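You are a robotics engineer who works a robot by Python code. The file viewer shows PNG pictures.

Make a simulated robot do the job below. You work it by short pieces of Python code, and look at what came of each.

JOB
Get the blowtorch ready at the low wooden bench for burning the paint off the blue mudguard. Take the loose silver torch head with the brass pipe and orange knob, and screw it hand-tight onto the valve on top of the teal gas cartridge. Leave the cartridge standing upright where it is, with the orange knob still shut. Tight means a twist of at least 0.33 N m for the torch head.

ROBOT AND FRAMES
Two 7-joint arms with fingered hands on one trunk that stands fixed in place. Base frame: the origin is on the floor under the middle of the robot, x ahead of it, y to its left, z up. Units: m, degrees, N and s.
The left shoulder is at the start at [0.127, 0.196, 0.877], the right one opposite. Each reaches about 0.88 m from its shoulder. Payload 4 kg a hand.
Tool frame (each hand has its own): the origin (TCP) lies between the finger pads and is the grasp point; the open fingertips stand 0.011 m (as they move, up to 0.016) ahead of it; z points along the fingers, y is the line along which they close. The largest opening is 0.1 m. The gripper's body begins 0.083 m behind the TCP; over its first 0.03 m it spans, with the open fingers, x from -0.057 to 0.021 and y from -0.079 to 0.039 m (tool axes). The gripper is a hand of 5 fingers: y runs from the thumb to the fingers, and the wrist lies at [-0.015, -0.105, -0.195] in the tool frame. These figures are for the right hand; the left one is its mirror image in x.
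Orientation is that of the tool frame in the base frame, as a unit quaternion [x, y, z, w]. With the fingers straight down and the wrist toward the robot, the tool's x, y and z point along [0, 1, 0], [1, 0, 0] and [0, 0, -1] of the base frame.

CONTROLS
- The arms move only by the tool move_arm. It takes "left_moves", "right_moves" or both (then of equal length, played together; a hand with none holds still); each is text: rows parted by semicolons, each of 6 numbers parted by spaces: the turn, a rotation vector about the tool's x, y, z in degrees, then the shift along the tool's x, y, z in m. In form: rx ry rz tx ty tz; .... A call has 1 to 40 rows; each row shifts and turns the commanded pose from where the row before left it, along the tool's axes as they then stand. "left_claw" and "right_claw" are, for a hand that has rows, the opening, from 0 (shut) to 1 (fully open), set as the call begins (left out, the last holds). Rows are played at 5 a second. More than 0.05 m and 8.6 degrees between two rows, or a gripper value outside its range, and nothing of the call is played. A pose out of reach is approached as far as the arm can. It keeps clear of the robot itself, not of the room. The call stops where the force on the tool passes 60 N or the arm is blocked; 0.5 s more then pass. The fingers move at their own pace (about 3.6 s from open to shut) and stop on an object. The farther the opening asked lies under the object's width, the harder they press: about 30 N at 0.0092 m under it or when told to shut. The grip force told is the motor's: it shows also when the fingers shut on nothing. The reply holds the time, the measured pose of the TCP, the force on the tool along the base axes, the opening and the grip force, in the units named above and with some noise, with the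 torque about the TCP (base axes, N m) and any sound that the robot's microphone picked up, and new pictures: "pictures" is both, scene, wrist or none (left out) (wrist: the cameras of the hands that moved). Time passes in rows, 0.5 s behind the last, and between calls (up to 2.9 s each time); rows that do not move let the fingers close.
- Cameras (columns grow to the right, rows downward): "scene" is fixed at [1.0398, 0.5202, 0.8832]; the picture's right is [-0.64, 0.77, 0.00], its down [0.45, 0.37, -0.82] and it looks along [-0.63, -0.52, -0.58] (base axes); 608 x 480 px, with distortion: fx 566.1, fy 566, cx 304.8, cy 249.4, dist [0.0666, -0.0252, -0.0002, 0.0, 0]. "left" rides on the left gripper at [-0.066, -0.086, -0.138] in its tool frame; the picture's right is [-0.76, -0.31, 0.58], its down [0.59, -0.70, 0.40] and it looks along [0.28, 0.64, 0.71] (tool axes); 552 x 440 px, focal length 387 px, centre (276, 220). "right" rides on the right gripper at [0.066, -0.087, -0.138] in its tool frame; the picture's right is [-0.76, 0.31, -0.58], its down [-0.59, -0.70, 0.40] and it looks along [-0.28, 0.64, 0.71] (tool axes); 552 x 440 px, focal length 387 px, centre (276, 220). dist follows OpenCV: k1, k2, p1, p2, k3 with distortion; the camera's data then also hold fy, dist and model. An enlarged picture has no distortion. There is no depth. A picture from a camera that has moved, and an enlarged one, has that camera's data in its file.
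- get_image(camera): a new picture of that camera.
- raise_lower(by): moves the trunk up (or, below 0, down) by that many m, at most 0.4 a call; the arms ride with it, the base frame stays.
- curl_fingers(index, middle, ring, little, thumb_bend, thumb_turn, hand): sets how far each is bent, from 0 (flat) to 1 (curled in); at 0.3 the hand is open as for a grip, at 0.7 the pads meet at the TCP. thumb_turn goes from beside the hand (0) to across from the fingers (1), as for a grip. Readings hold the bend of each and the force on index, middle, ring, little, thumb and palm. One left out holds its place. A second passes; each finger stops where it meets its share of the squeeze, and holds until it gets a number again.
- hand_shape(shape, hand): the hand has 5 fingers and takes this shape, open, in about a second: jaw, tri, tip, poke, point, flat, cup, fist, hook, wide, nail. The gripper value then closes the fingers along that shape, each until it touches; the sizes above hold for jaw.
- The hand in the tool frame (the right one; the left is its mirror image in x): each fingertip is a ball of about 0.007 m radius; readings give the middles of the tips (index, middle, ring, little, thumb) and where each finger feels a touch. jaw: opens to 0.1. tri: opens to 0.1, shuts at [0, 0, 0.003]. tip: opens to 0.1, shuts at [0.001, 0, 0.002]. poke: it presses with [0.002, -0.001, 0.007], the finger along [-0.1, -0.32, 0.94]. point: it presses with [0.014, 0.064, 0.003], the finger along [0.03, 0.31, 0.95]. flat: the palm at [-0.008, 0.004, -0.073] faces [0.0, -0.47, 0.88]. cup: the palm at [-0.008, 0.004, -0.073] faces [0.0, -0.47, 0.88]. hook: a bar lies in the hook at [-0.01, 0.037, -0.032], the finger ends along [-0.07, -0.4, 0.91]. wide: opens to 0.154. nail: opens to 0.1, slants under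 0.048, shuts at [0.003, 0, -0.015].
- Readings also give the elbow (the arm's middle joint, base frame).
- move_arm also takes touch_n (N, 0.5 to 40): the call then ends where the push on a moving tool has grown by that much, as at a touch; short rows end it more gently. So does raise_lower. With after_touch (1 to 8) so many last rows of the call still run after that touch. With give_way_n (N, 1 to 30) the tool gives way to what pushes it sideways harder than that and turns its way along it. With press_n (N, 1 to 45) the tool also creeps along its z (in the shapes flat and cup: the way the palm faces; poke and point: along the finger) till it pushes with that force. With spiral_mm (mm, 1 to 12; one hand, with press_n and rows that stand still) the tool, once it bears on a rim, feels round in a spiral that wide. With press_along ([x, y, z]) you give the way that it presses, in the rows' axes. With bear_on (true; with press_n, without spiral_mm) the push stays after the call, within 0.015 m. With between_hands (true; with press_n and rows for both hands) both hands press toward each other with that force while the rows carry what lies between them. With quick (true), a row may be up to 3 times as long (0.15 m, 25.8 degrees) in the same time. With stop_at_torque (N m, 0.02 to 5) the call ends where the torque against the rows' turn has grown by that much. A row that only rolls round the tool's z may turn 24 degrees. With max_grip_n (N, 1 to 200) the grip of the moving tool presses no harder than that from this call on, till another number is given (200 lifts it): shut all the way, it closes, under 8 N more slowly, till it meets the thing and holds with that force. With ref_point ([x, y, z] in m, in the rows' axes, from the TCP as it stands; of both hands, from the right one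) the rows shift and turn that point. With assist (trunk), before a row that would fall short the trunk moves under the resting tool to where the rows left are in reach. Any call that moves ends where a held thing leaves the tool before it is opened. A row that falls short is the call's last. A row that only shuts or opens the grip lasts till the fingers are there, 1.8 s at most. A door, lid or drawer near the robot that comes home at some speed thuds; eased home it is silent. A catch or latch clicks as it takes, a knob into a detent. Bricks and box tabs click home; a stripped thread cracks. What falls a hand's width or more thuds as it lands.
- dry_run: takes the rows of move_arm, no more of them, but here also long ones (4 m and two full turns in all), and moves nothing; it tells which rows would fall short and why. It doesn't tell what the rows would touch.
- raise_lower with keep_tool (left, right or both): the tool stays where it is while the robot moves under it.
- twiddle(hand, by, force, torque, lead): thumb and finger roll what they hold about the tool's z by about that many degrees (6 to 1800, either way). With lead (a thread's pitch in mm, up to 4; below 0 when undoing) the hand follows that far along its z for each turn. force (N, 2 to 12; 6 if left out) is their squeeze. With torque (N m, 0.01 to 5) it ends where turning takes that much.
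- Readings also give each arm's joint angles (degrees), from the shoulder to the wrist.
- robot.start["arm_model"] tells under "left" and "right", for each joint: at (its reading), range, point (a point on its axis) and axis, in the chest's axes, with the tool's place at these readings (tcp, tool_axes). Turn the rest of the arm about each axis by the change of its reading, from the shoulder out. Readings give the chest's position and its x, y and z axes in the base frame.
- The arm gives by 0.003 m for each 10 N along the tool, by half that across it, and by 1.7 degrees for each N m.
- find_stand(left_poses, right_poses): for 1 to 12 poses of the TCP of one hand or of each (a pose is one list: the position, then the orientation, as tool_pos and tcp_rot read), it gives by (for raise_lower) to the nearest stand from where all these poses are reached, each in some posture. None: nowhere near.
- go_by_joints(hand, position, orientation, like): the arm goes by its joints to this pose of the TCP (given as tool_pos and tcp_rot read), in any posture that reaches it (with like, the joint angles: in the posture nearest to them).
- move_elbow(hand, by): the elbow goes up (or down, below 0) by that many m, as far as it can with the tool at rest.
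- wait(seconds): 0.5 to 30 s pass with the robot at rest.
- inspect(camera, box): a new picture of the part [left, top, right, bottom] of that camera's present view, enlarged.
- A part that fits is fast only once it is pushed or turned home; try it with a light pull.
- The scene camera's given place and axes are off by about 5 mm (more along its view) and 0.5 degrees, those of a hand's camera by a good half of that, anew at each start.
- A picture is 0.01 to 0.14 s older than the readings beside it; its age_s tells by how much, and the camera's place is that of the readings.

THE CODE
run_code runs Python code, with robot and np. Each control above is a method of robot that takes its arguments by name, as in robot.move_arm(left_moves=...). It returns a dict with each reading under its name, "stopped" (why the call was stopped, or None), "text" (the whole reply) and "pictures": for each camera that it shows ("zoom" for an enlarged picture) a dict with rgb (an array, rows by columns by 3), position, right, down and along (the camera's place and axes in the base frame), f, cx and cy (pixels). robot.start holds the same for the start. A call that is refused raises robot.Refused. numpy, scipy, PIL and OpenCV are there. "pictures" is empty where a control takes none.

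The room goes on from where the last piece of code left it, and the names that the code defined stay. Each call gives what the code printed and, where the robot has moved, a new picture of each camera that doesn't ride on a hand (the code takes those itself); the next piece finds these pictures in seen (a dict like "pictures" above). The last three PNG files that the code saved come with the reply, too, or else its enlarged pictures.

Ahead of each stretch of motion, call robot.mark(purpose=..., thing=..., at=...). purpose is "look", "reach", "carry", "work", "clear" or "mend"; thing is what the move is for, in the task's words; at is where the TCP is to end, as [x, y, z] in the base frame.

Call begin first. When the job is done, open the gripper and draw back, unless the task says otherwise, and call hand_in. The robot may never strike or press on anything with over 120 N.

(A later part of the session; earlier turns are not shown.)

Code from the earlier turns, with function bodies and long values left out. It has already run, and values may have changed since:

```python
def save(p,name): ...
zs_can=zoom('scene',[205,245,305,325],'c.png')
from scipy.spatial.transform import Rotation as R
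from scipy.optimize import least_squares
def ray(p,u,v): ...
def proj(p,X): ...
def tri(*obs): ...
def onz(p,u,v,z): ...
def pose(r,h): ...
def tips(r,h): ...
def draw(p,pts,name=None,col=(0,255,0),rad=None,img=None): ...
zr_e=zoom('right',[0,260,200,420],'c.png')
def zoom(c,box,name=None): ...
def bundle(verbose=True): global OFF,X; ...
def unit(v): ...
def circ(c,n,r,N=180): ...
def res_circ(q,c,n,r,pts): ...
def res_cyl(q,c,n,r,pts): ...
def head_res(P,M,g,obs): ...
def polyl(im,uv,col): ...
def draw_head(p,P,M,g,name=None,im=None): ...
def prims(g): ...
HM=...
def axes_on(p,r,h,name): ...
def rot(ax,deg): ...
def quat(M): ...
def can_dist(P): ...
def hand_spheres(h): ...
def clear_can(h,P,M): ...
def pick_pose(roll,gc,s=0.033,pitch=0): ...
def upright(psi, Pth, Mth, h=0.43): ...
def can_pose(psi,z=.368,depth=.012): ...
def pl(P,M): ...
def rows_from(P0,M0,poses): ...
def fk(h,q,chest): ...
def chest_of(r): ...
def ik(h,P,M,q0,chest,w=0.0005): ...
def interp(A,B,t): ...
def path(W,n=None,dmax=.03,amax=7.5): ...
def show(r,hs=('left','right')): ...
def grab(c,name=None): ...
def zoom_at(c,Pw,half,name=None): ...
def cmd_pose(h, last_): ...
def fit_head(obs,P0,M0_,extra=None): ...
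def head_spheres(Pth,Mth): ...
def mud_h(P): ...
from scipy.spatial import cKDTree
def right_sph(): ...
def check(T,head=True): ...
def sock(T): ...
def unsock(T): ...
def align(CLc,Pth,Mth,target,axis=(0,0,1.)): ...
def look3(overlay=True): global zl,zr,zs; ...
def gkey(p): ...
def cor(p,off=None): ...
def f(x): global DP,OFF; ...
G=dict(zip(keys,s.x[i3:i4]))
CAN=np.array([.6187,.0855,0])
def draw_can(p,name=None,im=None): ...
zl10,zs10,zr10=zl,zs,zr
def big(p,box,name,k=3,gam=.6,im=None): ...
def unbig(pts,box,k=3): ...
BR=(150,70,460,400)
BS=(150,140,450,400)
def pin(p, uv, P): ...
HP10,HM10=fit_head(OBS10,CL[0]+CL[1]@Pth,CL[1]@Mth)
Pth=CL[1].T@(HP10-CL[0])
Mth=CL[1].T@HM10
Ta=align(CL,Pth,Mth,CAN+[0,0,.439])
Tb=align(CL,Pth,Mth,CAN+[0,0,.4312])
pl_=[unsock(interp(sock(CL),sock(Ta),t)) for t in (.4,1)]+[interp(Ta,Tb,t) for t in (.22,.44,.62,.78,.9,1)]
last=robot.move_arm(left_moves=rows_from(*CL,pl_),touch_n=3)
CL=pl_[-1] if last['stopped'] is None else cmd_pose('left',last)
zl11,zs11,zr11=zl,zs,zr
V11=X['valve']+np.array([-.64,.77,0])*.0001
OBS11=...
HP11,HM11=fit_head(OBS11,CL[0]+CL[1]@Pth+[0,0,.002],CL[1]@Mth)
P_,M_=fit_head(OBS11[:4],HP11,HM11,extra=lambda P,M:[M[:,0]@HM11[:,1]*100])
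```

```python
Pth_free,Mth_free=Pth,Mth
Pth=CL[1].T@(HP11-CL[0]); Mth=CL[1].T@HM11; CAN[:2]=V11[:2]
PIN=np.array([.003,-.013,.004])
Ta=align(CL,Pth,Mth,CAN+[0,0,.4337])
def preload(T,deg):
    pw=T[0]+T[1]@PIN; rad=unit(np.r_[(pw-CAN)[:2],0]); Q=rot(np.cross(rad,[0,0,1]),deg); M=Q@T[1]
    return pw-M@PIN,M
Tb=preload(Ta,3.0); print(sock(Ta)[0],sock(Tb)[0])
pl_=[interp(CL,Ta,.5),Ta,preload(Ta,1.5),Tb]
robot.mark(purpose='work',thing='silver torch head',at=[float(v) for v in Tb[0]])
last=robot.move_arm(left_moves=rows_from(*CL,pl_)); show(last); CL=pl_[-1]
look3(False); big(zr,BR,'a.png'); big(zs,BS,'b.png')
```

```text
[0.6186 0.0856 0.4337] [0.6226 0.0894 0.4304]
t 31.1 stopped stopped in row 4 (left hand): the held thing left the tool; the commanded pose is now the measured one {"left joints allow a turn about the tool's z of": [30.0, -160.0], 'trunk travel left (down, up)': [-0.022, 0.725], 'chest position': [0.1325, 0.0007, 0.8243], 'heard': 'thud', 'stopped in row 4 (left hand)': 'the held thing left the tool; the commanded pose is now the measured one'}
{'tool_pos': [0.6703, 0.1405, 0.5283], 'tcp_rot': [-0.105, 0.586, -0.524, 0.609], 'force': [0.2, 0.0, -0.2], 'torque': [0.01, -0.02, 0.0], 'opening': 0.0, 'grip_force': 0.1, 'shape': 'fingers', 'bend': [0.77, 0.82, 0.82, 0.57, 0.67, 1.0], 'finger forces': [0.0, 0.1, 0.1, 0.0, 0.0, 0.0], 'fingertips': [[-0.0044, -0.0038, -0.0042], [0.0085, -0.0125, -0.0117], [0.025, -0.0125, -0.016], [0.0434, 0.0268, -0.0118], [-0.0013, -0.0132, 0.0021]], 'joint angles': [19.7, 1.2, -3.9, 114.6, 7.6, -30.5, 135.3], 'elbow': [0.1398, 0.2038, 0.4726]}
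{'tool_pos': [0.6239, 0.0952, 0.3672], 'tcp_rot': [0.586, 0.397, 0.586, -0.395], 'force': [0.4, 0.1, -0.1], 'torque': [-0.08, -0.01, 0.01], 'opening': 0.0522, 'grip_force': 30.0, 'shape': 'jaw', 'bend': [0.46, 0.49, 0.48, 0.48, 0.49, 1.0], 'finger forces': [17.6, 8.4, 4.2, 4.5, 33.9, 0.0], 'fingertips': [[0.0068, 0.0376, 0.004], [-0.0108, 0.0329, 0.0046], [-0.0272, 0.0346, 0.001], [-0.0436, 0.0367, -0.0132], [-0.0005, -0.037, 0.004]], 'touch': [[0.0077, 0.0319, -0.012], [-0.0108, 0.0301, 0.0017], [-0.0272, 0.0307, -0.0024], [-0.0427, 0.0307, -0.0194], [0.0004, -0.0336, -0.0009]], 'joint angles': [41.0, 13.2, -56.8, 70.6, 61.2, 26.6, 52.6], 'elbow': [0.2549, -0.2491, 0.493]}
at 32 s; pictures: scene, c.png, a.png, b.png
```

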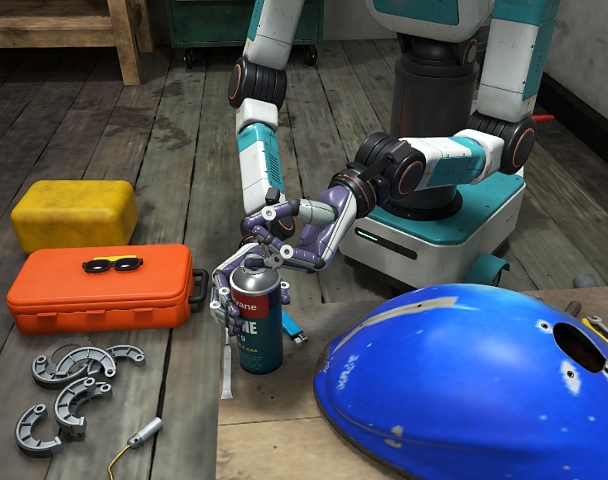

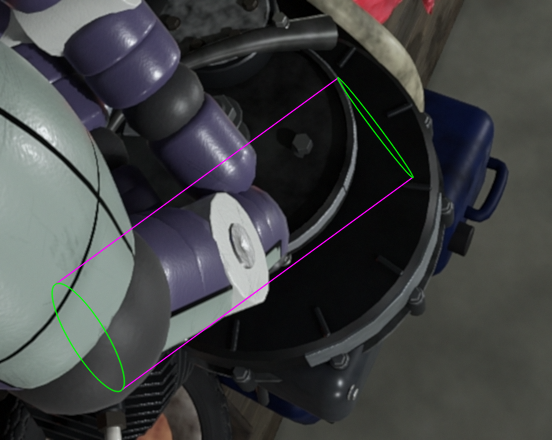

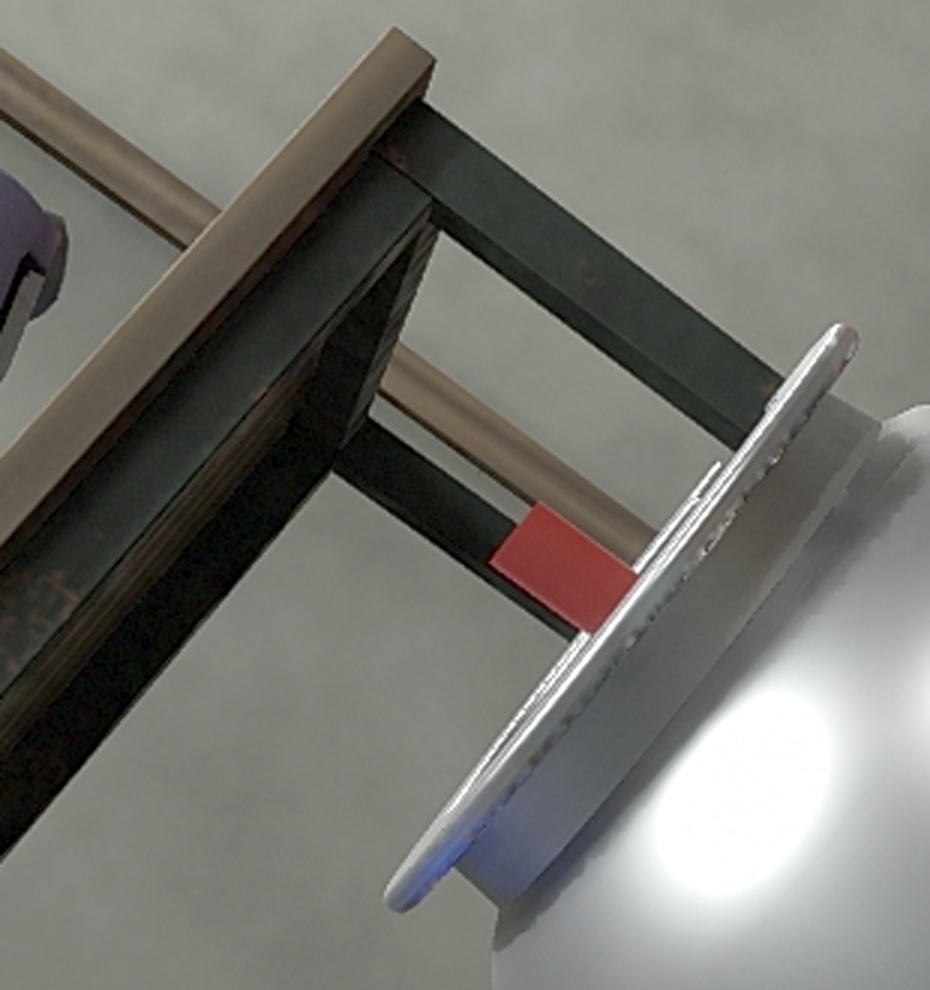

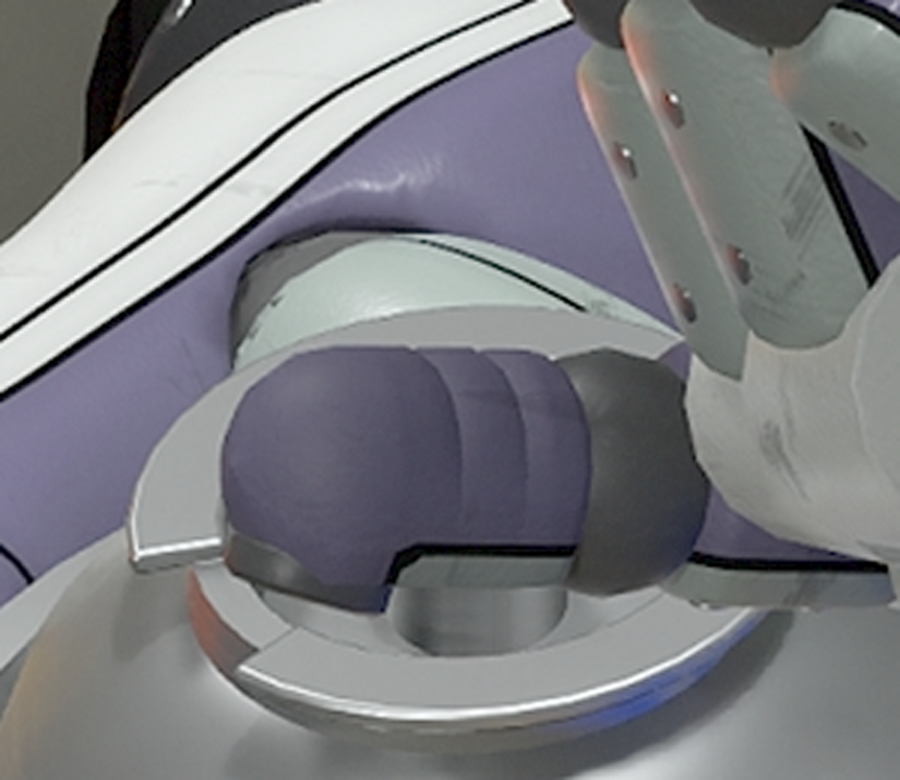

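```python
zf=zoom('scene',[70,385,190,480],'a.png'); zs_full=zoom('scene',[0,0,608,480],'b.png')
lf=grab('left','c.png')
for uv in[(158,424),(133,442),(112,466),(112,478)]: print(uv,onz(cor(zs_full),*uv,0.011))
for n,uv in [('shoe',(112,395)),('shoe2',(85,425)),('shoe3',(60,450)),('shoe4',(143,360)),('box',(190,325)),('box2',(25,332))]: print(n,onz(cor(zs_full),*uv,0.01))
print(last['text'])
```

```text
(158, 424) [ 0.6959 -0.1137  0.011 ]
(133, 442) [ 0.7489 -0.1171  0.011 ]
(112, 466) [ 0.8014 -0.1051  0.011 ]
(112, 478) [ 0.8149 -0.0859  0.011 ]
shoe [ 0.7095 -0.2368  0.01  ]
shoe2 [ 0.7827 -0.2157  0.01  ]
shoe3 [ 0.8409 -0.203   0.01  ]
shoe4 [ 0.6143 -0.2653  0.01  ]
box [ 0.4826 -0.2708  0.01  ]
box2 [ 0.7276 -0.5303  0.01  ]
time: 31.1
left_tool_pos: [0.6703, 0.1405, 0.5283]
left_tcp_rot: [-0.105, 0.586, -0.524, 0.609]
left_force: [0.2, 0.0, -0.2]
left_torque: [0.01, -0.02, 0.0]
left_opening: 0.0
left_grip_force: 0.1
left_shape: fingers
left_bend: [0.77, 0.82, 0.82, 0.57, 0.67, 1.0]
left_finger forces: [0.0, 0.1, 0.1, 0.0, 0.0, 0.0]
left_fingertips: [[-0.0044, -0.0038, -0.0042], [0.0085, -0.0125, -0.0117], [0.025, -0.0125, -0.016], [0.0434, 0.0268, -0.0118], [-0.0013, -0.0132, 0.0021]]
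left_joint angles: [19.7, 1.2, -3.9, 114.6, 7.6, -30.5, 135.3]
left_elbow: [0.1398, 0.2038, 0.4726]
right_tool_pos: [0.6239, 0.0952, 0.3672]
right_tcp_rot: [0.586, 0.397, 0.586, -0.395]
right_force: [0.4, 0.1, -0.1]
right_torque: [-0.08, -0.01, 0.01]
right_opening: 0.0522
right_grip_force: 30.0
right_shape: jaw
right_bend: [0.46, 0.49, 0.48, 0.48, 0.49, 1.0]
right_finger forces: [17.6, 8.4, 4.2, 4.5, 33.9, 0.0]
right_fingertips: [[0.0068, 0.0376, 0.004], [-0.0108, 0.0329, 0.0046], [-0.0272, 0.0346, 0.001], [-0.0436, 0.0367, -0.0132], [-0.0005, -0.037, 0.004]]
right_touch: [[0.0077, 0.0319, -0.012], [-0.0108, 0.0301, 0.0017], [-0.0272, 0.0307, -0.0024], [-0.0427, 0.0307, -0.0194], [0.0004, -0.0336, -0.0009]]
right_joint angles: [41.0, 13.2, -56.8, 70.6, 61.2, 26.6, 52.6]
right_elbow: [0.2549, -0.2491, 0.493]
left joints allow a turn about the tool's z of: [30.0, -160.0]
trunk travel left (down, up): [-0.022, 0.725]
chest position: [0.1325, 0.0007, 0.8243]
chest axes: [[0.897, 0.0001, -0.4421], [-0.0001, 1.0, 0.0], [0.4421, 0.0001, 0.897]]
heard: thud
stopped in row 4 (left hand): the held thing left the tool; the commanded pose is now the measured one
at 32 s; pictures: a.png, b.png, c.png
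```

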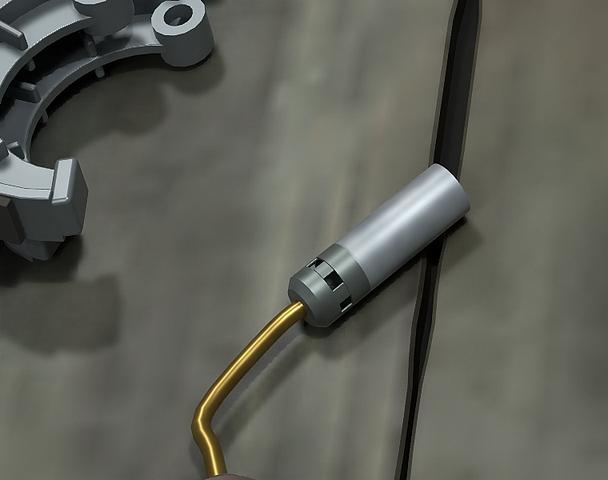

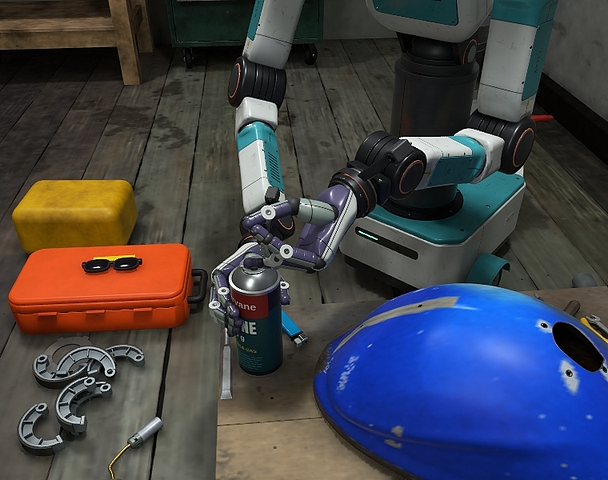

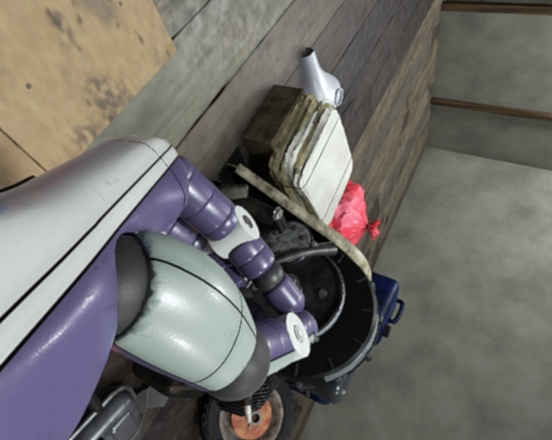

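```python
OBSF=[(zf,'bur',[(425,169),(340,242),(462,217),(365,293)]),(zf,'b1',[(436,164),(455,177),(467,197),(469,209)]),(zf,'b0',[(293,277),(315,297),(328,325)])]
# resting pose like the first one or its mirror
def restM(yaw): return rot([0,0,1],yaw)@HM
e=prims(G)['bur']
def f(x):
    c=x[:3]; d=np.array([np.cos(x[3]),np.sin(x[3]),0]); q=cor(zf)
    return np.r_[res_cyl(q,c,d,G['rb'],OBSF[0][2]),res_circ(q,c+G['L']*d,d,G['rb'],OBSF[1][2]),res_circ(q,c,d,G['rb'],OBSF[2][2]),(c[2]-.0107)*W_]/.0003
for W_ in (0.001,1):
    s=least_squares(f,[.757,-.117,.011,3.1],x_scale=[.001,.001,.001,.01]); print(s.x,s.cost)
FB0=s.x[:3]; FD=np.array([np.cos(s.x[3]),np.sin(s.x[3]),0])
for uv,z_ in[((300,310),.011),((250,358),.011),((203,420),.012),((215,470),.022)]: print(onz(cor(zf),*uv,z_))
a=zoom('scene',[520,260,608,370],'a.png'); b=zoom('scene',[190,300,300,410],'b.png'); c=zoom('scene',[440,60,608,200],'c.png')
zch=b
```

```text
[ 0.7532 -0.117   0.0096  3.1503] 10.69072772540263
[ 0.7536 -0.1162  0.0107  3.1506] 10.737789381776768
[ 0.7575 -0.1157  0.011 ]
[ 0.7803 -0.113   0.011 ]
[ 0.8052 -0.1043  0.012 ]
[ 0.8162 -0.0784  0.022 ]
at 32 s; pictures: a.png, b.png, c.png
```

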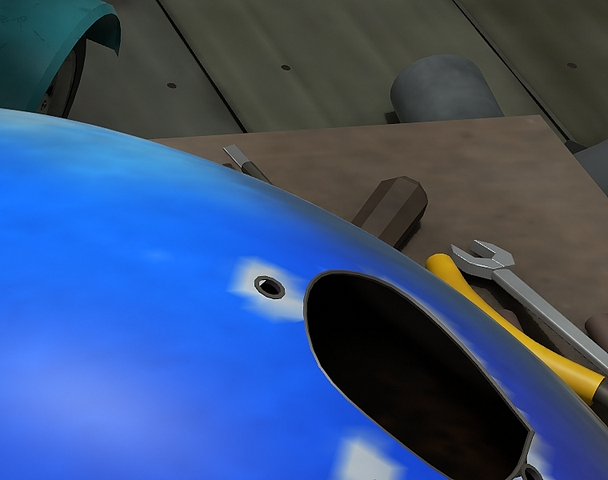

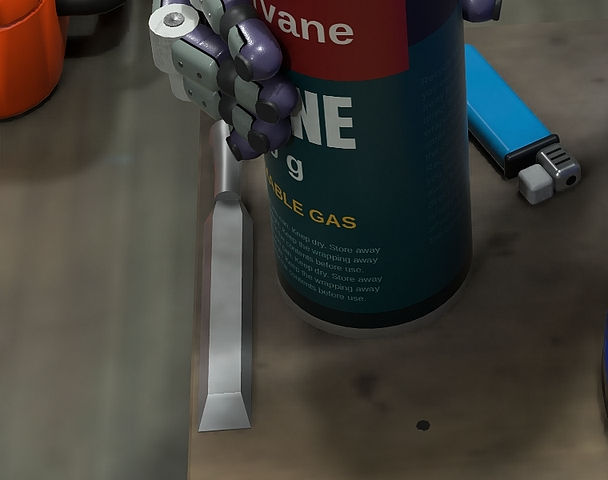

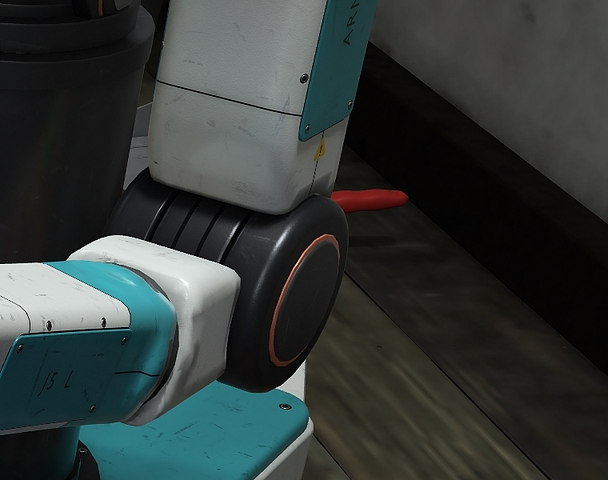

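View /workdir/runs/start0/z1.png

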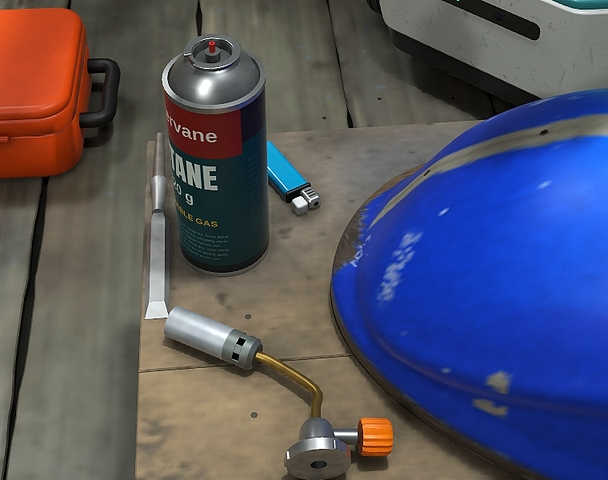

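```python
zt=a
for n,uv in [('sd tip',(228,147)),('sd',(270,185)),('brown end',(410,200)),('brown',(375,240)),('yellow end',(438,262)),('yellow',(595,385)),('spanner',(485,258)),('spanner2',(605,362)),('corner',(541,115))]: print(n,onz(cor(zt),*uv,.258))
for n,uv in [('ch tip',(224,430)),('ch neck',(228,200)),('ch ferrule',(222,130))]: print(n,onz(cor(zch),*uv,.253))
print('ch end',tri((cor(zs_can),145,368),(cor(zr_e),10,383)))
def cam_at(h,T):
    sx=1 if h=='left' else -1; P,M=T
    al=unit([.28*sx,.64,.71]); ri=unit([-.76,-.31*sx,.58*sx]); dn=np.cross(al,ri)
    return dict(position=P+M@[-.066*sx,-.086,-.138],along=M@al,right=M@ri,down=M@dn,f=387.,cx=276.,cy=220.)
def down_pose(yaw,roll=0,pitch=0): return rot([0,0,1],yaw)@np.array([[0,1,0],[1,0,0],[0,0,-1.]])@rot([0,1,0],pitch)@rot([1,0,0],roll)
CL=cmd_pose('left',last); ch=chest_of(last)
tg=np.array([[.16,.38,.25],[.1,.46,.25],[.2,.47,.25],[.3,.4,.25],[.3,.55,.25],[.25,.62,.25],[.38,.66,.25]])
for yaw,roll,Pq in[(0,37,(.3,.55,.53)),(45,37,(.25,.5,.53)),(90,25,(.25,.45,.53)),(70,30,(.22,.5,.53)),(45,37,(.2,.55,.53))]:
    T=(np.array(Pq),down_pose(yaw,roll)); q=np.array(last['left_joint angles'])
    for t in np.linspace(.1,1,10): q,ep,er=ik('left',*interp(CL,T,t),q,ch)
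    print(yaw,roll,Pq,q.round(0),round(ep,3),proj(cam_at('left',T),tg).round(0).tolist())
```

```text
sd tip [0.213  0.3432 0.258 ]
sd [0.2247 0.3643 0.258 ]
brown end [0.1993 0.4084 0.258 ]
brown [0.2304 0.406  0.258 ]
yellow end [0.2276 0.4281 0.258 ]
yellow [0.2566 0.491  0.258 ]
spanner [0.2143 0.4407 0.258 ]
spanner2 [0.2426 0.4904 0.258 ]
corner [0.1145 0.4308 0.258 ]
ch tip [0.7034 0.1007 0.253 ]
ch neck [0.6313 0.0278 0.253 ]
ch ferrule [0.608  0.0005 0.253 ]
ch end (array([ 0.5707, -0.0329,  0.2582]), [0.0001, 0.0001])
left rms 0.00025 dP [-0.0005 -0.0006  0.0001] dR [-0.0234 -0.027  -0.1135]
0 37 (0.3, 0.55, 0.53) [ -2. 142. -55. 113.  10.  22. 108.] 0.0 [[573.0, 237.0], [536.0, 329.0], [465.0, 256.0], [464.0, 139.0], [347.0, 224.0], [324.0, 293.0], [235.0, 225.0]]
45 37 (0.25, 0.5, 0.53) [-48.  48.  72. 125.  78. -91.  39.] 0.0 [[445.0, 322.0], [363.0, 356.0], [367.0, 272.0], [449.0, 192.0], [309.0, 175.0], [248.0, 209.0], [228.0, 97.0]]
90 25 (0.25, 0.45, 0.53) [ -40.   37.   67.  144.   60. -101.   91.] 0.0 [[349.0, 364.0], [272.0, 328.0], [332.0, 277.0], [447.0, 281.0], [362.0, 169.0], [296.0, 151.0], [363.0, 54.0]]
70 30 (0.22, 0.5, 0.53) [-52.  37.  75. 132.  72. -87.  60.] 0.0 [[428.0, 360.0], [335.0, 354.0], [378.0, 279.0], [493.0, 241.0], [368.0, 165.0], [294.0, 170.0], [326.0, 57.0]]
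45 37 (0.2, 0.55, 0.53) [-55.  43.  77. 117.  81. -87.  26.] 0.0 [[505.0, 287.0], [415.0, 325.0], [421.0, 235.0], [511.0, 149.0], [359.0, 135.0], [292.0, 173.0], [272.0, 55.0]]
at 32 s; pictures: scene
```

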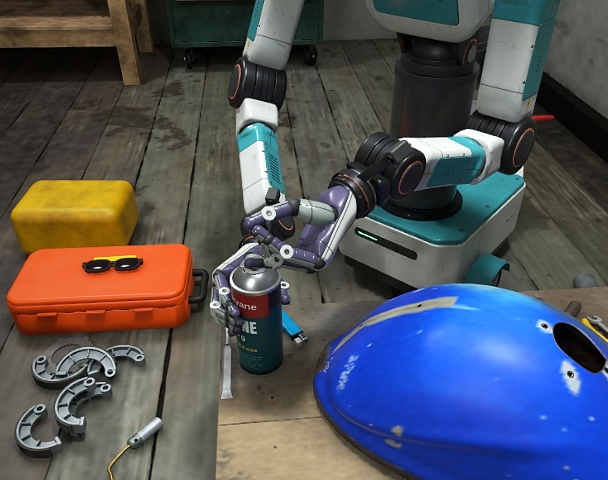

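```python
print('wall',onz(cor(zs_full),525,75,0),onz(cor(zs_full),606,140,0))
T=(np.array([.33,.52,.55]),down_pose(80,28))
W=[CL,(CL[0]+[-.01,.04,.045],interp(CL,T,.08)[1]),(np.array([.55,.42,.6]),interp(CL,T,.6)[1]),T]
pl_=path(W,dmax=.035,amax=8); q=np.array(last['left_joint angles'])
for T_ in pl_:
    q,ep,er=ik('left',*T_,q,ch); print(T_[0],check(T_,False),q.round(0),round(ep,4),fk('left',q,ch)[2][3])
print(proj(cam_at('left',T),tg).round(0).tolist(),cam_at('left',T)['position'])
print(robot.dry_run(left_moves=rows_from(*CL,pl_))['text'])
```

```text
wall [-1.623 -0.369  0.   ] [-1.1317  0.1358  0.    ]
[0.6685 0.1463 0.5377] [0.053 0.001 0.094 0.091] [ 20.   3.  -4. 117.   8. -34. 135.] 0.0 [0.1443 0.2106 0.4716]
[0.6655 0.1593 0.5562] [0.074 0.021 0.103 0.114] [ 21.   6.  -3. 120.  11. -40. 136.] 0.0 [0.1507 0.2298 0.4729]
[0.6581 0.1858 0.575 ] [0.108 0.053 0.108 0.147] [ 23.  12.  -0. 125.  17. -50. 136.] 0.0 [0.1596 0.2708 0.4795]
[0.6483 0.2178 0.5819] [0.135 0.087 0.105 0.172] [ 23.  20.   3. 127.  25. -57. 135.] 0.0 [0.1632 0.318  0.4936]
[0.6377 0.2499 0.5871] [0.165 0.126 0.103 0.196] [ 23.  28.   7. 128.  34. -62. 133.] 0.0 [0.164  0.3608 0.5131]
[0.6261 0.2818 0.5912] [0.198 0.167 0.103 0.222] [ 23.  35.  12. 127.  42. -67. 130.] 0.0 [0.1624 0.3974 0.536 ]
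[0.6135 0.3134 0.5943] [0.23  0.209 0.104 0.25 ] [ 22.  41.  16. 126.  50. -72. 126.] 0.0 [0.1593 0.4272 0.5598]
[0.5994 0.3445 0.5968] [0.264 0.252 0.103 0.28 ] [ 20.  46.  20. 124.  57. -76. 122.] 0.0 [0.1554 0.4508 0.583 ]
[0.5835 0.3747 0.5986] [0.298 0.288 0.106 0.311] [ 19.  50.  24. 121.  63. -80. 116.] 0.0 [0.1511 0.4692 0.6049]
[0.5647 0.4032 0.5998] [0.333 0.318 0.11  0.343] [ 17.  54.  28. 118.  67. -85. 111.] 0.0 [0.1461 0.4835 0.6247]
[0.5413 0.4281 0.5998] [0.366 0.345 0.113 0.374] [ 14.  57.  32. 116.  69. -90. 106.] 0.0 [0.1393 0.4935 0.6409]
[0.5146 0.4492 0.5971] [0.394 0.364 0.115 0.402] [ 11.  58.  37. 116.  70. -95. 100.] 0.0 [0.1295 0.4983 0.6504]
[0.486  0.4672 0.5921] [0.415 0.381 0.117 0.423] [   7.   58.   42.  116.   70. -100.   95.] 0.0 [0.1173 0.4994 0.6543]
[0.4561 0.4825 0.5855] [0.435 0.398 0.12  0.44 ] [   3.   57.   46.  116.   69. -104.   91.] 0.0 [0.1031 0.4978 0.6548]
[0.4254 0.4954 0.5778] [0.454 0.415 0.124 0.457] [  -1.   56.   50.  118.   67. -107.   86.] 0.0 [0.0868 0.494  0.6534]
[0.3941 0.5059 0.5692] [0.472 0.433 0.123 0.472] [  -6.   54.   54.  119.   65. -110.   81.] 0.0 [0.0684 0.4883 0.6513]
[0.3622 0.5141 0.5598] [0.489 0.45  0.123 0.488] [ -10.   51.   57.  121.   62. -111.   76.] 0.0 [0.0481 0.4808 0.6495]
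[0.3408 0.5183 0.5533] [0.501 0.462 0.125 0.498] [ -13.   49.   59.  123.   60. -112.   73.] 0.0 [0.0335 0.4746 0.6486]
[0.33 0.52 0.55] [0.507 0.468 0.127 0.503] [ -14.   48.   60.  124.   60. -112.   72.] 0.0 [0.0259 0.4711 0.6484]
[[357.0, 442.0], [278.0, 416.0], [327.0, 360.0], [434.0, 352.0], [337.0, 255.0], [271.0, 243.0], [318.0, 145.0]] [0.3931 0.4976 0.7122]
every row is in reach
left fingertips at the last pose, as now bent (base frame): [[0.334, 0.517, 0.556], [0.32, 0.515, 0.567], [0.305, 0.522, 0.57], [0.293, 0.557, 0.548], [0.329, 0.507, 0.553]]
at 32 s; pictures: scene
```

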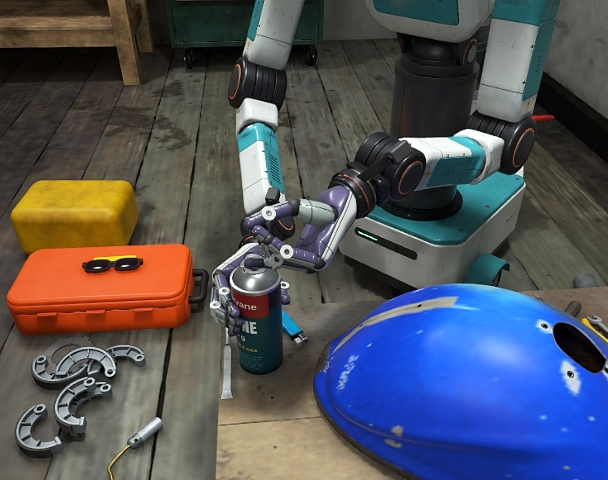

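```python
T=(np.array([.265,.5,.53]),down_pose(62,33))
W=[CL,(CL[0]+[-.01,.04,.045],interp(CL,T,.08)[1]),(np.array([.52,.42,.59]),interp(CL,T,.6)[1]),T]
pl_=path(W,dmax=.035,amax=8)
print(proj(cam_at('left',T),tg).round(0).tolist(),np.array([check(T_,False) for T_ in pl_]).min(0))
d=robot.dry_run(left_moves=rows_from(*CL,pl_))['text']; print(d); assert d.startswith('every')
robot.mark(purpose='mend',thing='tool to draw the fallen torch head closer',at=[float(v) for v in T[0]])
last=robot.move_arm(left_moves=rows_from(*CL,pl_),left_claw=0.6); show(last); CL=pl_[-1]
lt=grab('left','a.png'); zlt=zoom('left',[230,60,552,440],'b.png')
```

```text
[[416.0, 372.0], [327.0, 378.0], [356.0, 301.0], [459.0, 251.0], [330.0, 192.0], [262.0, 205.0], [276.0, 92.0]] [0.053 0.    0.091 0.091]
every row is in reach
left fingertips at the last pose, as now bent (base frame): [[0.268, 0.496, 0.536], [0.254, 0.5, 0.548], [0.242, 0.511, 0.55], [0.24, 0.546, 0.525], [0.26, 0.488, 0.535]]
t 36.3 stopped None {"left joints allow a turn about the tool's z of": [170.0, -70.0], 'trunk travel left (down, up)': [-0.022, 0.725], 'chest position': [0.1326, 0.0008, 0.8242]}
{'tool_pos': [0.2649, 0.5032, 0.5322], 'tcp_rot': [0.232, 0.931, -0.275, -0.066], 'force': [-0.4, 0.3, 0.3], 'torque': [0.0, 0.01, 0.0], 'opening': 0.0625, 'grip_force': 0.1, 'shape': 'jaw', 'bend': [0.45, 0.46, 0.46, 0.46, 0.45, 1.0], 'finger forces': [0.1, 0.1, 0.0, 0.0, 0.0, 0.0], 'fingertips': [[-0.0064, 0.0369, 0.0048], [0.0105, 0.037, 0.0042], [0.0273, 0.0373, -0.0008], [0.0432, 0.0397, -0.0143], [-0.0009, -0.0369, 0.0032]], 'joint angles': [-34.0, 43.1, 69.1, 126.7, 69.6, -100.1, 53.2], 'elbow': [-0.0437, 0.4513, 0.6924]}
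{'tool_pos': [0.6239, 0.0951, 0.3672], 'tcp_rot': [0.585, 0.398, 0.587, -0.394], 'force': [-0.2, -0.6, -0.1], 'torque': [-0.06, -0.05, 0.01], 'opening': 0.0527, 'grip_force': 30.3, 'shape': 'jaw', 'bend': [0.45, 0.49, 0.48, 0.48, 0.49, 1.0], 'finger forces': [18.6, 8.2, 4.0, 4.6, 34.0, 0.0], 'fingertips': [[0.0058, 0.0383, 0.0048], [-0.0108, 0.0329, 0.0046], [-0.0272, 0.0346, 0.001], [-0.0423, 0.0361, -0.0134], [0.0011, -0.036, 0.0038]], 'touch': [[0.0067, 0.0324, -0.0131], [-0.0113, 0.0295, 0.0026], [-0.0271, 0.0301, -0.0032], [-0.0425, 0.0297, -0.0188], [0.0008, -0.0344, -0.0007]], 'joint angles': [41.1, 13.2, -57.0, 70.5, 61.1, 26.7, 52.7], 'elbow': [0.2526, -0.2513, 0.4923]}
at 36 s; pictures: scene, a.png, b.png
```

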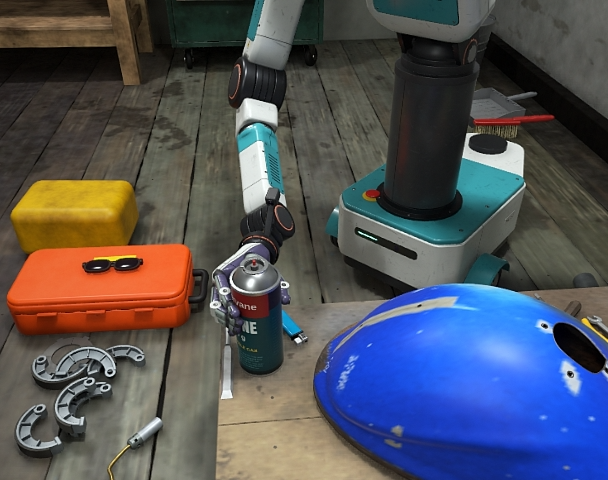

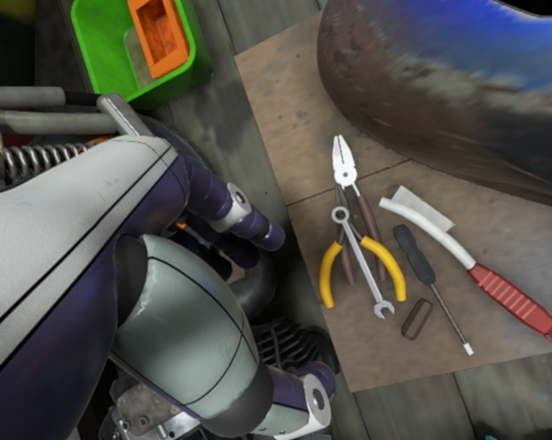

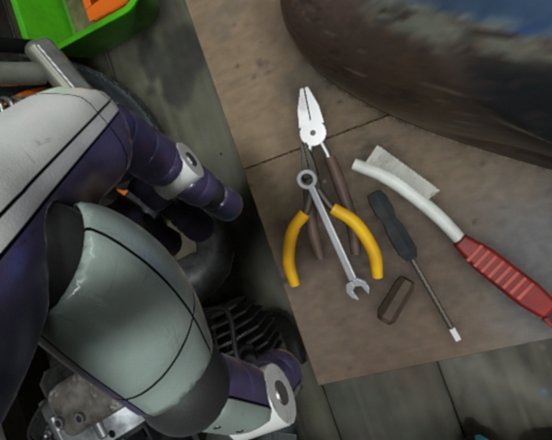

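```python
zb=zoom('left',[365,170,552,360],'a.png'); zb2=zoom('left',[455,250,552,350],'b.png'); zb3=zoom('left',[370,175,480,275],'c.png')
for n,uv in [('brush tip',(381,202)),('neck',(472,267)),('butt',(551,331)),('bristle',(402,186)),('bristle',(456,225)),('sd butt',(399,226)),('sd tip',(471,354)),('plier',(338,136)),('corner',(352,392)),('edge',(551,355)),('corner2',(236,55)),('mud',(551,205)),('mud',(450,175)),('mud',(360,128))]: print(n,onz(cor(lt),*uv,.256))
```

```text
brush tip [0.3187 0.4955 0.256 ]
neck [0.297  0.3841 0.256 ]
butt [0.2735 0.2944 0.256 ]
bristle [0.3435 0.4832 0.256 ]
bristle [0.3292 0.4168 0.256 ]
sd butt [0.3033 0.467  0.256 ]
sd tip [0.2149 0.3445 0.256 ]
plier [0.3657 0.5706 0.256 ]
corner [0.109  0.4296 0.256 ]
edge [0.2521 0.2837 0.256 ]
corner2 [0.4072 0.7286 0.256 ]
mud [0.3839 0.3499 0.256 ]
mud [0.3734 0.445  0.256 ]
mud [0.3829 0.5517 0.256 ]
at 36 s; pictures: a.png, b.png, c.png
```

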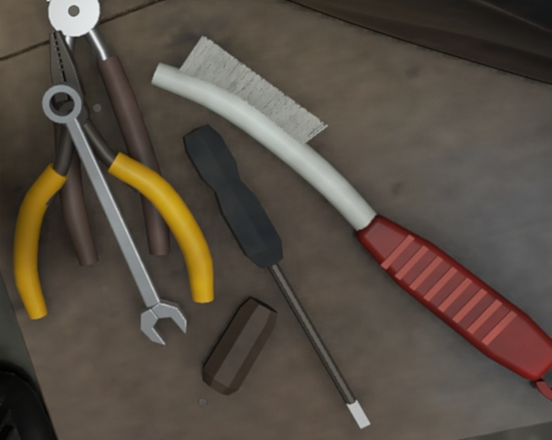

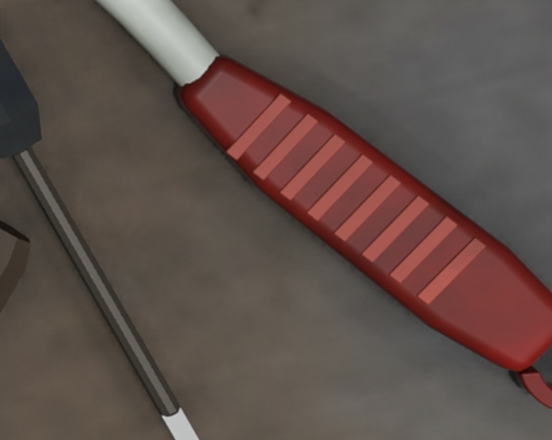

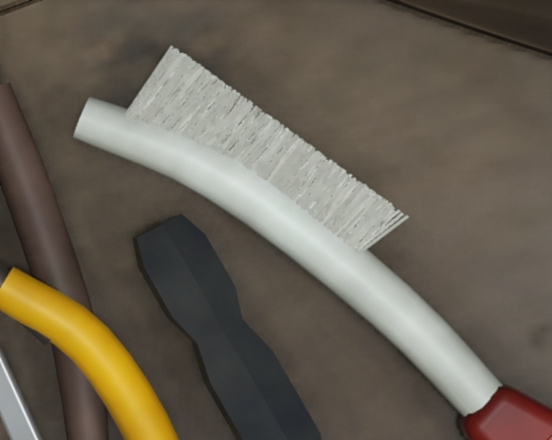

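```python
for n,a_,b_ in [('spanner jaw1',(452,246),(187,330)),('spanner jaw2',(474,240),(163,345)),('yellow end',(436,259),(204,299)),('sd tip',(228,146),(365,426)),('brown',(405,178),(222,394))]:
    print(n,tri((cor(zt),*a_),(cor(zb),*b_)))
print('corner',tri((cor(zt),541,115),(cor(lt),352,392)))
zoom('left',[305,170,425,330],'a.png'); zoom('scene',[20,330,160,465],'b.png'); zoom('scene',[0,170,220,345],'c.png')
```

```text
spanner jaw1 (array([0.2161, 0.4296, 0.2585]), [0.0003, 0.0003])
spanner jaw2 (array([0.2032, 0.435 , 0.2552]), [0.001, 0.001])
yellow end (array([0.2344, 0.4291, 0.2641]), [0.0012, 0.0012])
sd tip (array([0.2162, 0.3447, 0.2606]), [0.0009, 0.0009])
brown (array([0.1993, 0.4043, 0.2666]), [0.0001, 0.0001])
corner (array([0.1078, 0.4298, 0.2535]), [0.0004, 0.0004])
at 36 s; pictures: a.png, b.png, c.png
```

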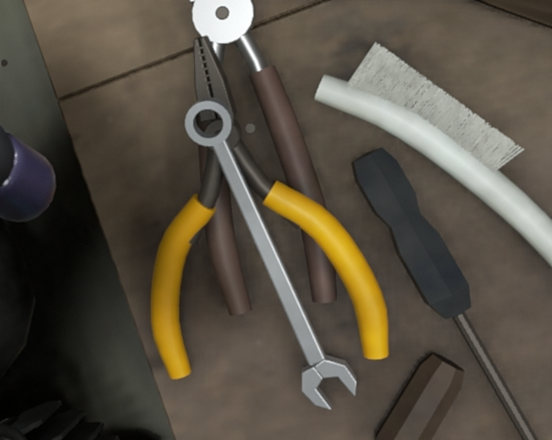

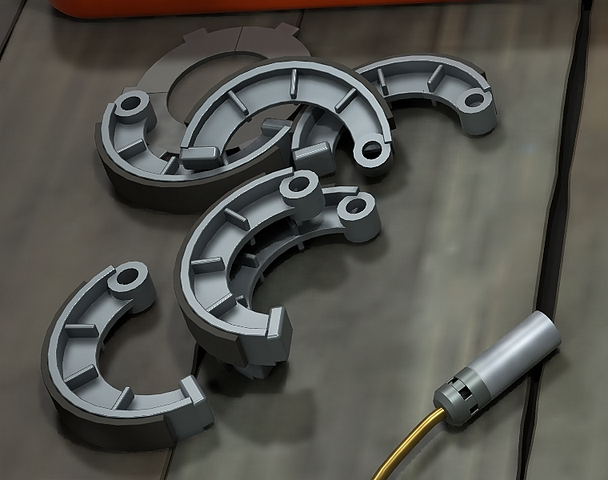

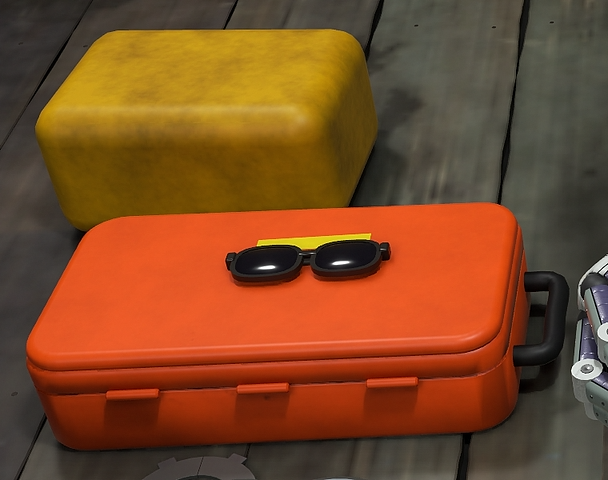

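```python
def rec(pts,p,z): return np.array([onz(cor(p),u,v,z) for u,v in pts])
print(rec([(178,90),(220,57),(228,157),(290,95),(428,322),(495,243),(520,370),(552,340)],zb2,.256))
NECK=np.array([.297,.384,.255]); ub=unit([.253,.967,0])
Mb=np.stack([ub,np.cross([0,0,-1.],ub),[0,0,-1.]],1)@rot([0,1,0],-3)
Pb=NECK-.012*ub; Pb[2]=.2635
hov=(Pb+[0,0,.05],Mb)
W=[CL,(Pb+[-.01,.03,.15],interp(CL,hov,.85)[1]),hov]
pl_=path(W,dmax=.025,amax=8); q=np.array(last['left_joint angles'])
for T_ in pl_+[(Pb,Mb)]:
    q,ep,er=ik('left',*T_,q,ch); print(T_[0],check(T_,False),q.round(0),round(ep,4),fk('left',q,ch)[2][3])
d=robot.dry_run(left_moves=rows_from(*CL,pl_+[(Pb,Mb)]))['text']; print(d)
```

```text
[[0.2915 0.3866 0.256 ]
 [0.3027 0.3822 0.256 ]
 [0.2824 0.3703 0.256 ]
 [0.3016 0.3654 0.256 ]
 [0.2685 0.3178 0.256 ]
 [0.2912 0.3146 0.256 ]
 [0.268  0.2976 0.256 ]
 [0.2772 0.2954 0.256 ]]
[0.2655 0.4968 0.5285] [0.511 0.482 0.131 0.504] [-34.  43.  68. 128.  69. -99.  52.] 0.0 [-0.0474  0.4496  0.6902]
[0.2664 0.4905 0.5251] [0.503 0.477 0.127 0.496] [-34.  41.  68. 130.  68. -96.  48.] 0.0 [-0.0534  0.4434  0.6873]
[0.2679 0.4811 0.519 ] [0.491 0.469 0.121 0.484] [-34.  39.  67. 132.  67. -92.  41.] 0.0 [-0.0623  0.4333  0.6829]
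[0.2694 0.4717 0.5117] [0.479 0.461 0.113 0.472] [-35.  36.  66. 134.  66. -88.  34.] 0.0 [-0.0712  0.4224  0.6785]
[0.2711 0.4622 0.503 ] [0.467 0.453 0.105 0.459] [-35.  34.  64. 135.  66. -84.  27.] 0.0 [-0.0797  0.411   0.6742]
[0.2729 0.4524 0.4926] [0.454 0.444 0.097 0.446] [-35.  32.  62. 136.  65. -79.  20.] 0.0 [-0.0877  0.3993  0.6702]
[0.2748 0.4422 0.4801] [0.438 0.436 0.087 0.431] [-36.  29.  59. 136.  65. -74.  11.] 0.0 [-0.0949  0.3877  0.6665]
[0.2771 0.4313 0.4649] [0.422 0.427 0.076 0.414] [-36.  27.  56. 136.  65. -69.   3.] 0.0 [-0.1009  0.3767  0.6629]
[0.2797 0.4194 0.4458] [0.405 0.418 0.059 0.395] [-36.  26.  52. 135.  65. -64.  -6.] 0.0 [-0.1053  0.3669  0.659 ]
[0.2824 0.4082 0.4252] [0.389 0.409 0.041 0.378] [-36.  25.  48. 134.  64. -59. -14.] 0.0 [-0.1071  0.3597  0.6543]
[0.2851 0.3981 0.404 ] [0.377 0.402 0.024 0.363] [-35.  24.  43. 132.  64. -56. -21.] 0.0 [-0.1066  0.3546  0.6486]
[0.2875 0.3901 0.3819] [0.368 0.396 0.008 0.352] [-34.  23.  39. 129.  64. -52. -26.] 0.0 [-0.1042  0.3511  0.6419]
[0.2898 0.3834 0.3593] [ 0.361  0.391 -0.008  0.343] [-32.  23.  36. 126.  64. -49. -31.] 0.0 [-0.1005  0.3485  0.6343]
[0.2919 0.3776 0.3365] [ 0.355  0.386 -0.005  0.336] [-31.  23.  32. 123.  64. -47. -36.] 0.0 [-0.0955  0.3463  0.6259]
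[0.2933 0.3741 0.3212] [ 0.351  0.384 -0.007  0.332] [-30.  23.  30. 121.  64. -45. -38.] 0.0 [-0.0916  0.3447  0.6198]
[0.294  0.3724 0.3135] [ 0.349  0.382 -0.01   0.331] [-29.  23.  29. 119.  64. -44. -39.] 0.0 [-0.0896  0.3439  0.6167]
[0.294  0.3724 0.2635] [ 0.349  0.382 -0.014  0.337] [-25.  22.  24. 110.  65. -40. -46.] 0.0 [-0.0748  0.3381  0.5963]
every row is in reach
left fingertips at the last pose, as now bent (base frame): [[0.328, 0.357, 0.26], [0.332, 0.373, 0.259], [0.336, 0.389, 0.262], [0.343, 0.404, 0.276], [0.258, 0.381, 0.261]]
at 36 s; pictures: scene
```

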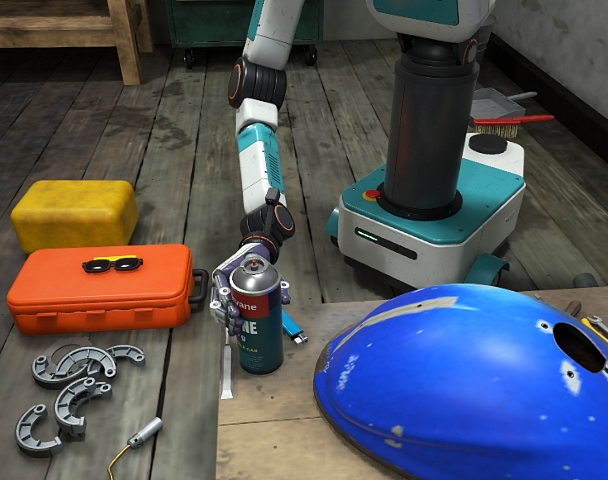

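```python
def mud_h(P):
    P=np.atleast_2d(P); d=P[:,:2]-[.513,.43]; u=d@unit([-.12,.99]); v=d@unit([.99,.12])
    return .25+.21*np.sqrt(np.clip(1-(u/.3)**2-(v/.143)**2,0,1))
gx,gy=np.meshgrid(np.arange(.25,.72,.005),np.arange(.1,.75,.005)); MUD=np.c_[gx.ravel(),gy.ravel(),mud_h(np.c_[gx.ravel(),gy.ravel()])]; MUD=MUD[MUD[:,2]>.251]; MT=cKDTree(MUD)
print(mud_h([[.522,.2826],[.5404,.2092]]),np.array([check(T_,False) for T_ in pl_]).min(0))
robot.mark(purpose='mend',thing='wire brush, to draw the fallen torch head closer',at=[float(v) for v in hov[0]])
last=robot.move_arm(left_moves=rows_from(*CL,pl_),left_claw=0.38); show(last,['left']); CL=pl_[-1]
lt2=grab('left','a.png'); zb4=zoom_at('left',np.array([.277,.31,.255]),.06,'b.png')
```

```text
[0.4324 0.3909] [0.349 0.382 0.03  0.331]
t 40.0 stopped None {"left joints allow a turn about the tool's z of": [210.0, -50.0], 'trunk travel left (down, up)': [-0.022, 0.725], 'chest position': [0.1324, 0.0008, 0.8242]}
{'tool_pos': [0.2953, 0.3714, 0.3125], 'tcp_rot': [0.791, 0.611, -0.02, 0.013], 'force': [-0.3, -0.2, -0.1], 'torque': [0.0, 0.02, 0.0], 'opening': 0.0392, 'grip_force': 0.0, 'shape': 'jaw', 'bend': [0.55, 0.55, 0.54, 0.55, 0.54, 1.0], 'finger forces': [0.1, 0.0, 0.1, 0.0, 0.0, 0.0], 'fingertips': [[-0.0068, 0.0266, 0.0037], [0.0106, 0.026, 0.0043], [0.0272, 0.0268, 0.0004], [0.0431, 0.0284, -0.0116], [-0.0003, -0.0272, 0.0029]], 'joint angles': [-28.8, 23.1, 28.7, 119.5, 63.5, -44.0, -38.9], 'elbow': [-0.0863, 0.3459, 0.616]}
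at 40 s; pictures: scene, a.png, b.png
```

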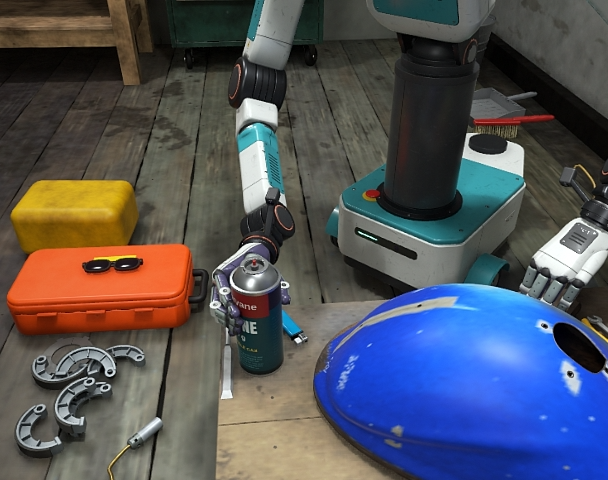

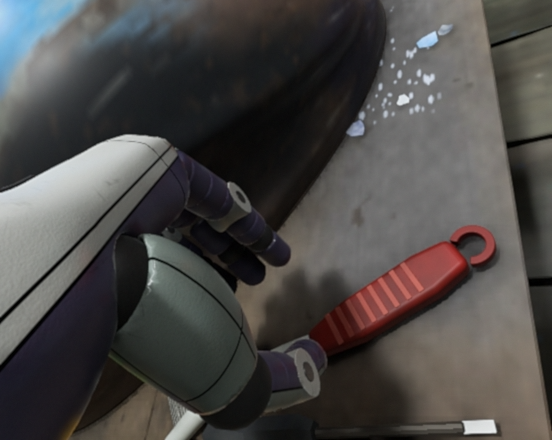

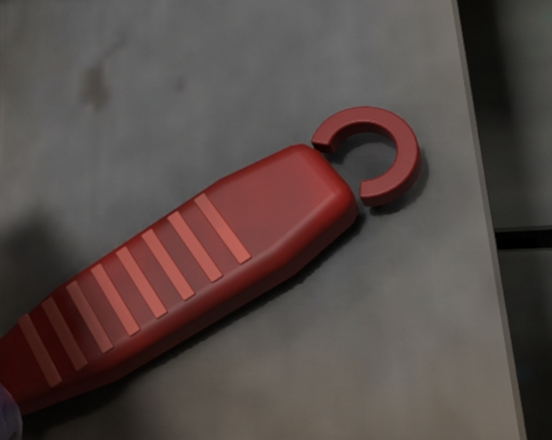

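```python
A1=tri((cor(zb2),479,241),(cor(zb4),202,196)); A2=tri((cor(zb2),422,301),(cor(zb4),245,261)); A3=tri((cor(zb2),286,97),(cor(zb4),24,317)); A4=tri((cor(zb2),231,157),(cor(zb4),56,384)); print(A1,A2,A3,A4)
c1=(A1[0]+A2[0])/2; c2=(A3[0]+A4[0])/2; ub=unit((c2-c1)*[1,1,0]); print(ub,c2)
Mb=np.stack([ub,np.cross([0,0,-1.],ub),[0,0,-1.]],1)@rot([0,1,0],-3)
Pb=c2-.008*ub; Pb[2]=.2625
pl_=path([CL,(Pb+[0,0,.012],Mb)],n=5)+[(Pb+[0,0,z_],Mb) for z_ in(.008,.005,.003,.0015,0)]
robot.mark(purpose='mend',thing='wire brush, to draw the fallen torch head closer',at=[float(v) for v in Pb])
last=robot.move_arm(left_moves=rows_from(*CL,pl_),touch_n=4); show(last,['left']); CL=pl_[-1] if last['stopped'] is None else cmd_pose('left',last)
grab('left','a.png')
last=robot.move_arm(left_moves='0 0 0 0 0 0',left_claw=0.0,max_grip_n=14); show(last,['left'])
grab('left','b.png')
```

```text
(array([0.2909, 0.3196, 0.2635]), [0.0006, 0.0006]) (array([0.2734, 0.3239, 0.2651]), [0.0003, 0.0003]) (array([0.3014, 0.3676, 0.2636]), [0.0003, 0.0003]) (array([0.2838, 0.3715, 0.2649]), [0.0003, 0.0003])
[ 0.2137  0.9769 -0.    ] [0.2926 0.3696 0.2642]
t 43.1 stopped None {"left joints allow a turn about the tool's z of": [260.0, -40.0], 'trunk travel left (down, up)': [-0.022, 0.725], 'chest position': [0.133, -0.0003, 0.8252]}
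{'tool_pos': [0.2913, 0.3626, 0.2639], 'tcp_rot': [0.78, 0.625, -0.022, 0.015], 'force': [0.4, 0.4, -0.7], 'torque': [-0.01, 0.02, -0.02], 'opening': 0.0392, 'grip_force': 0.1, 'shape': 'jaw', 'bend': [0.55, 0.55, 0.54, 0.55, 0.54, 1.0], 'finger forces': [0.1, 0.1, 0.0, 0.1, 0.0, 0.0], 'fingertips': [[-0.0068, 0.0266, 0.0037], [0.0106, 0.026, 0.0043], [0.0272, 0.0268, 0.0004], [0.0431, 0.0284, -0.0116], [-0.0003, -0.0272, 0.0029]], 'joint angles': [-24.9, 20.0, 23.8, 112.1, 61.5, -39.7, -42.8], 'elbow': [-0.0798, 0.3261, 0.5951]}
t 45.0 stopped None {"left joints allow a turn about the tool's z of": [260.0, -40.0], 'trunk travel left (down, up)': [-0.022, 0.725], 'chest position': [0.133, -0.0003, 0.8251]}
{'tool_pos': [0.2911, 0.3626, 0.264], 'tcp_rot': [0.781, 0.624, -0.022, 0.015], 'force': [0.5, 0.9, 0.5], 'mean force': [0.16, -0.02, 0.16], 'torque': [0.03, 0.02, -0.09], 'opening': 0.0169, 'grip_force': 14.3, 'shape': 'jaw', 'bend': [0.63, 0.65, 0.68, 0.69, 0.62, 1.0], 'finger forces': [6.7, 4.3, 2.1, 0.0, 12.6, 0.0], 'fingertips': [[-0.0048, 0.0172, 0.0045], [0.0115, 0.0138, 0.0042], [0.0283, 0.0092, 0.0007], [0.0428, 0.0117, -0.011], [-0.0008, -0.0169, 0.0032]], 'touch': [[-0.0071, 0.0127, 0.0039], [0.0107, 0.0094, 0.0039], [0.0259, 0.0049, 0.0006], None, [-0.001, -0.0121, 0.0035]], 'joint angles': [-24.9, 20.0, 23.8, 112.1, 61.5, -39.7, -42.8], 'elbow': [-0.0798, 0.3261, 0.5951]}
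at 45 s; pictures: scene, a.png, b.png
```

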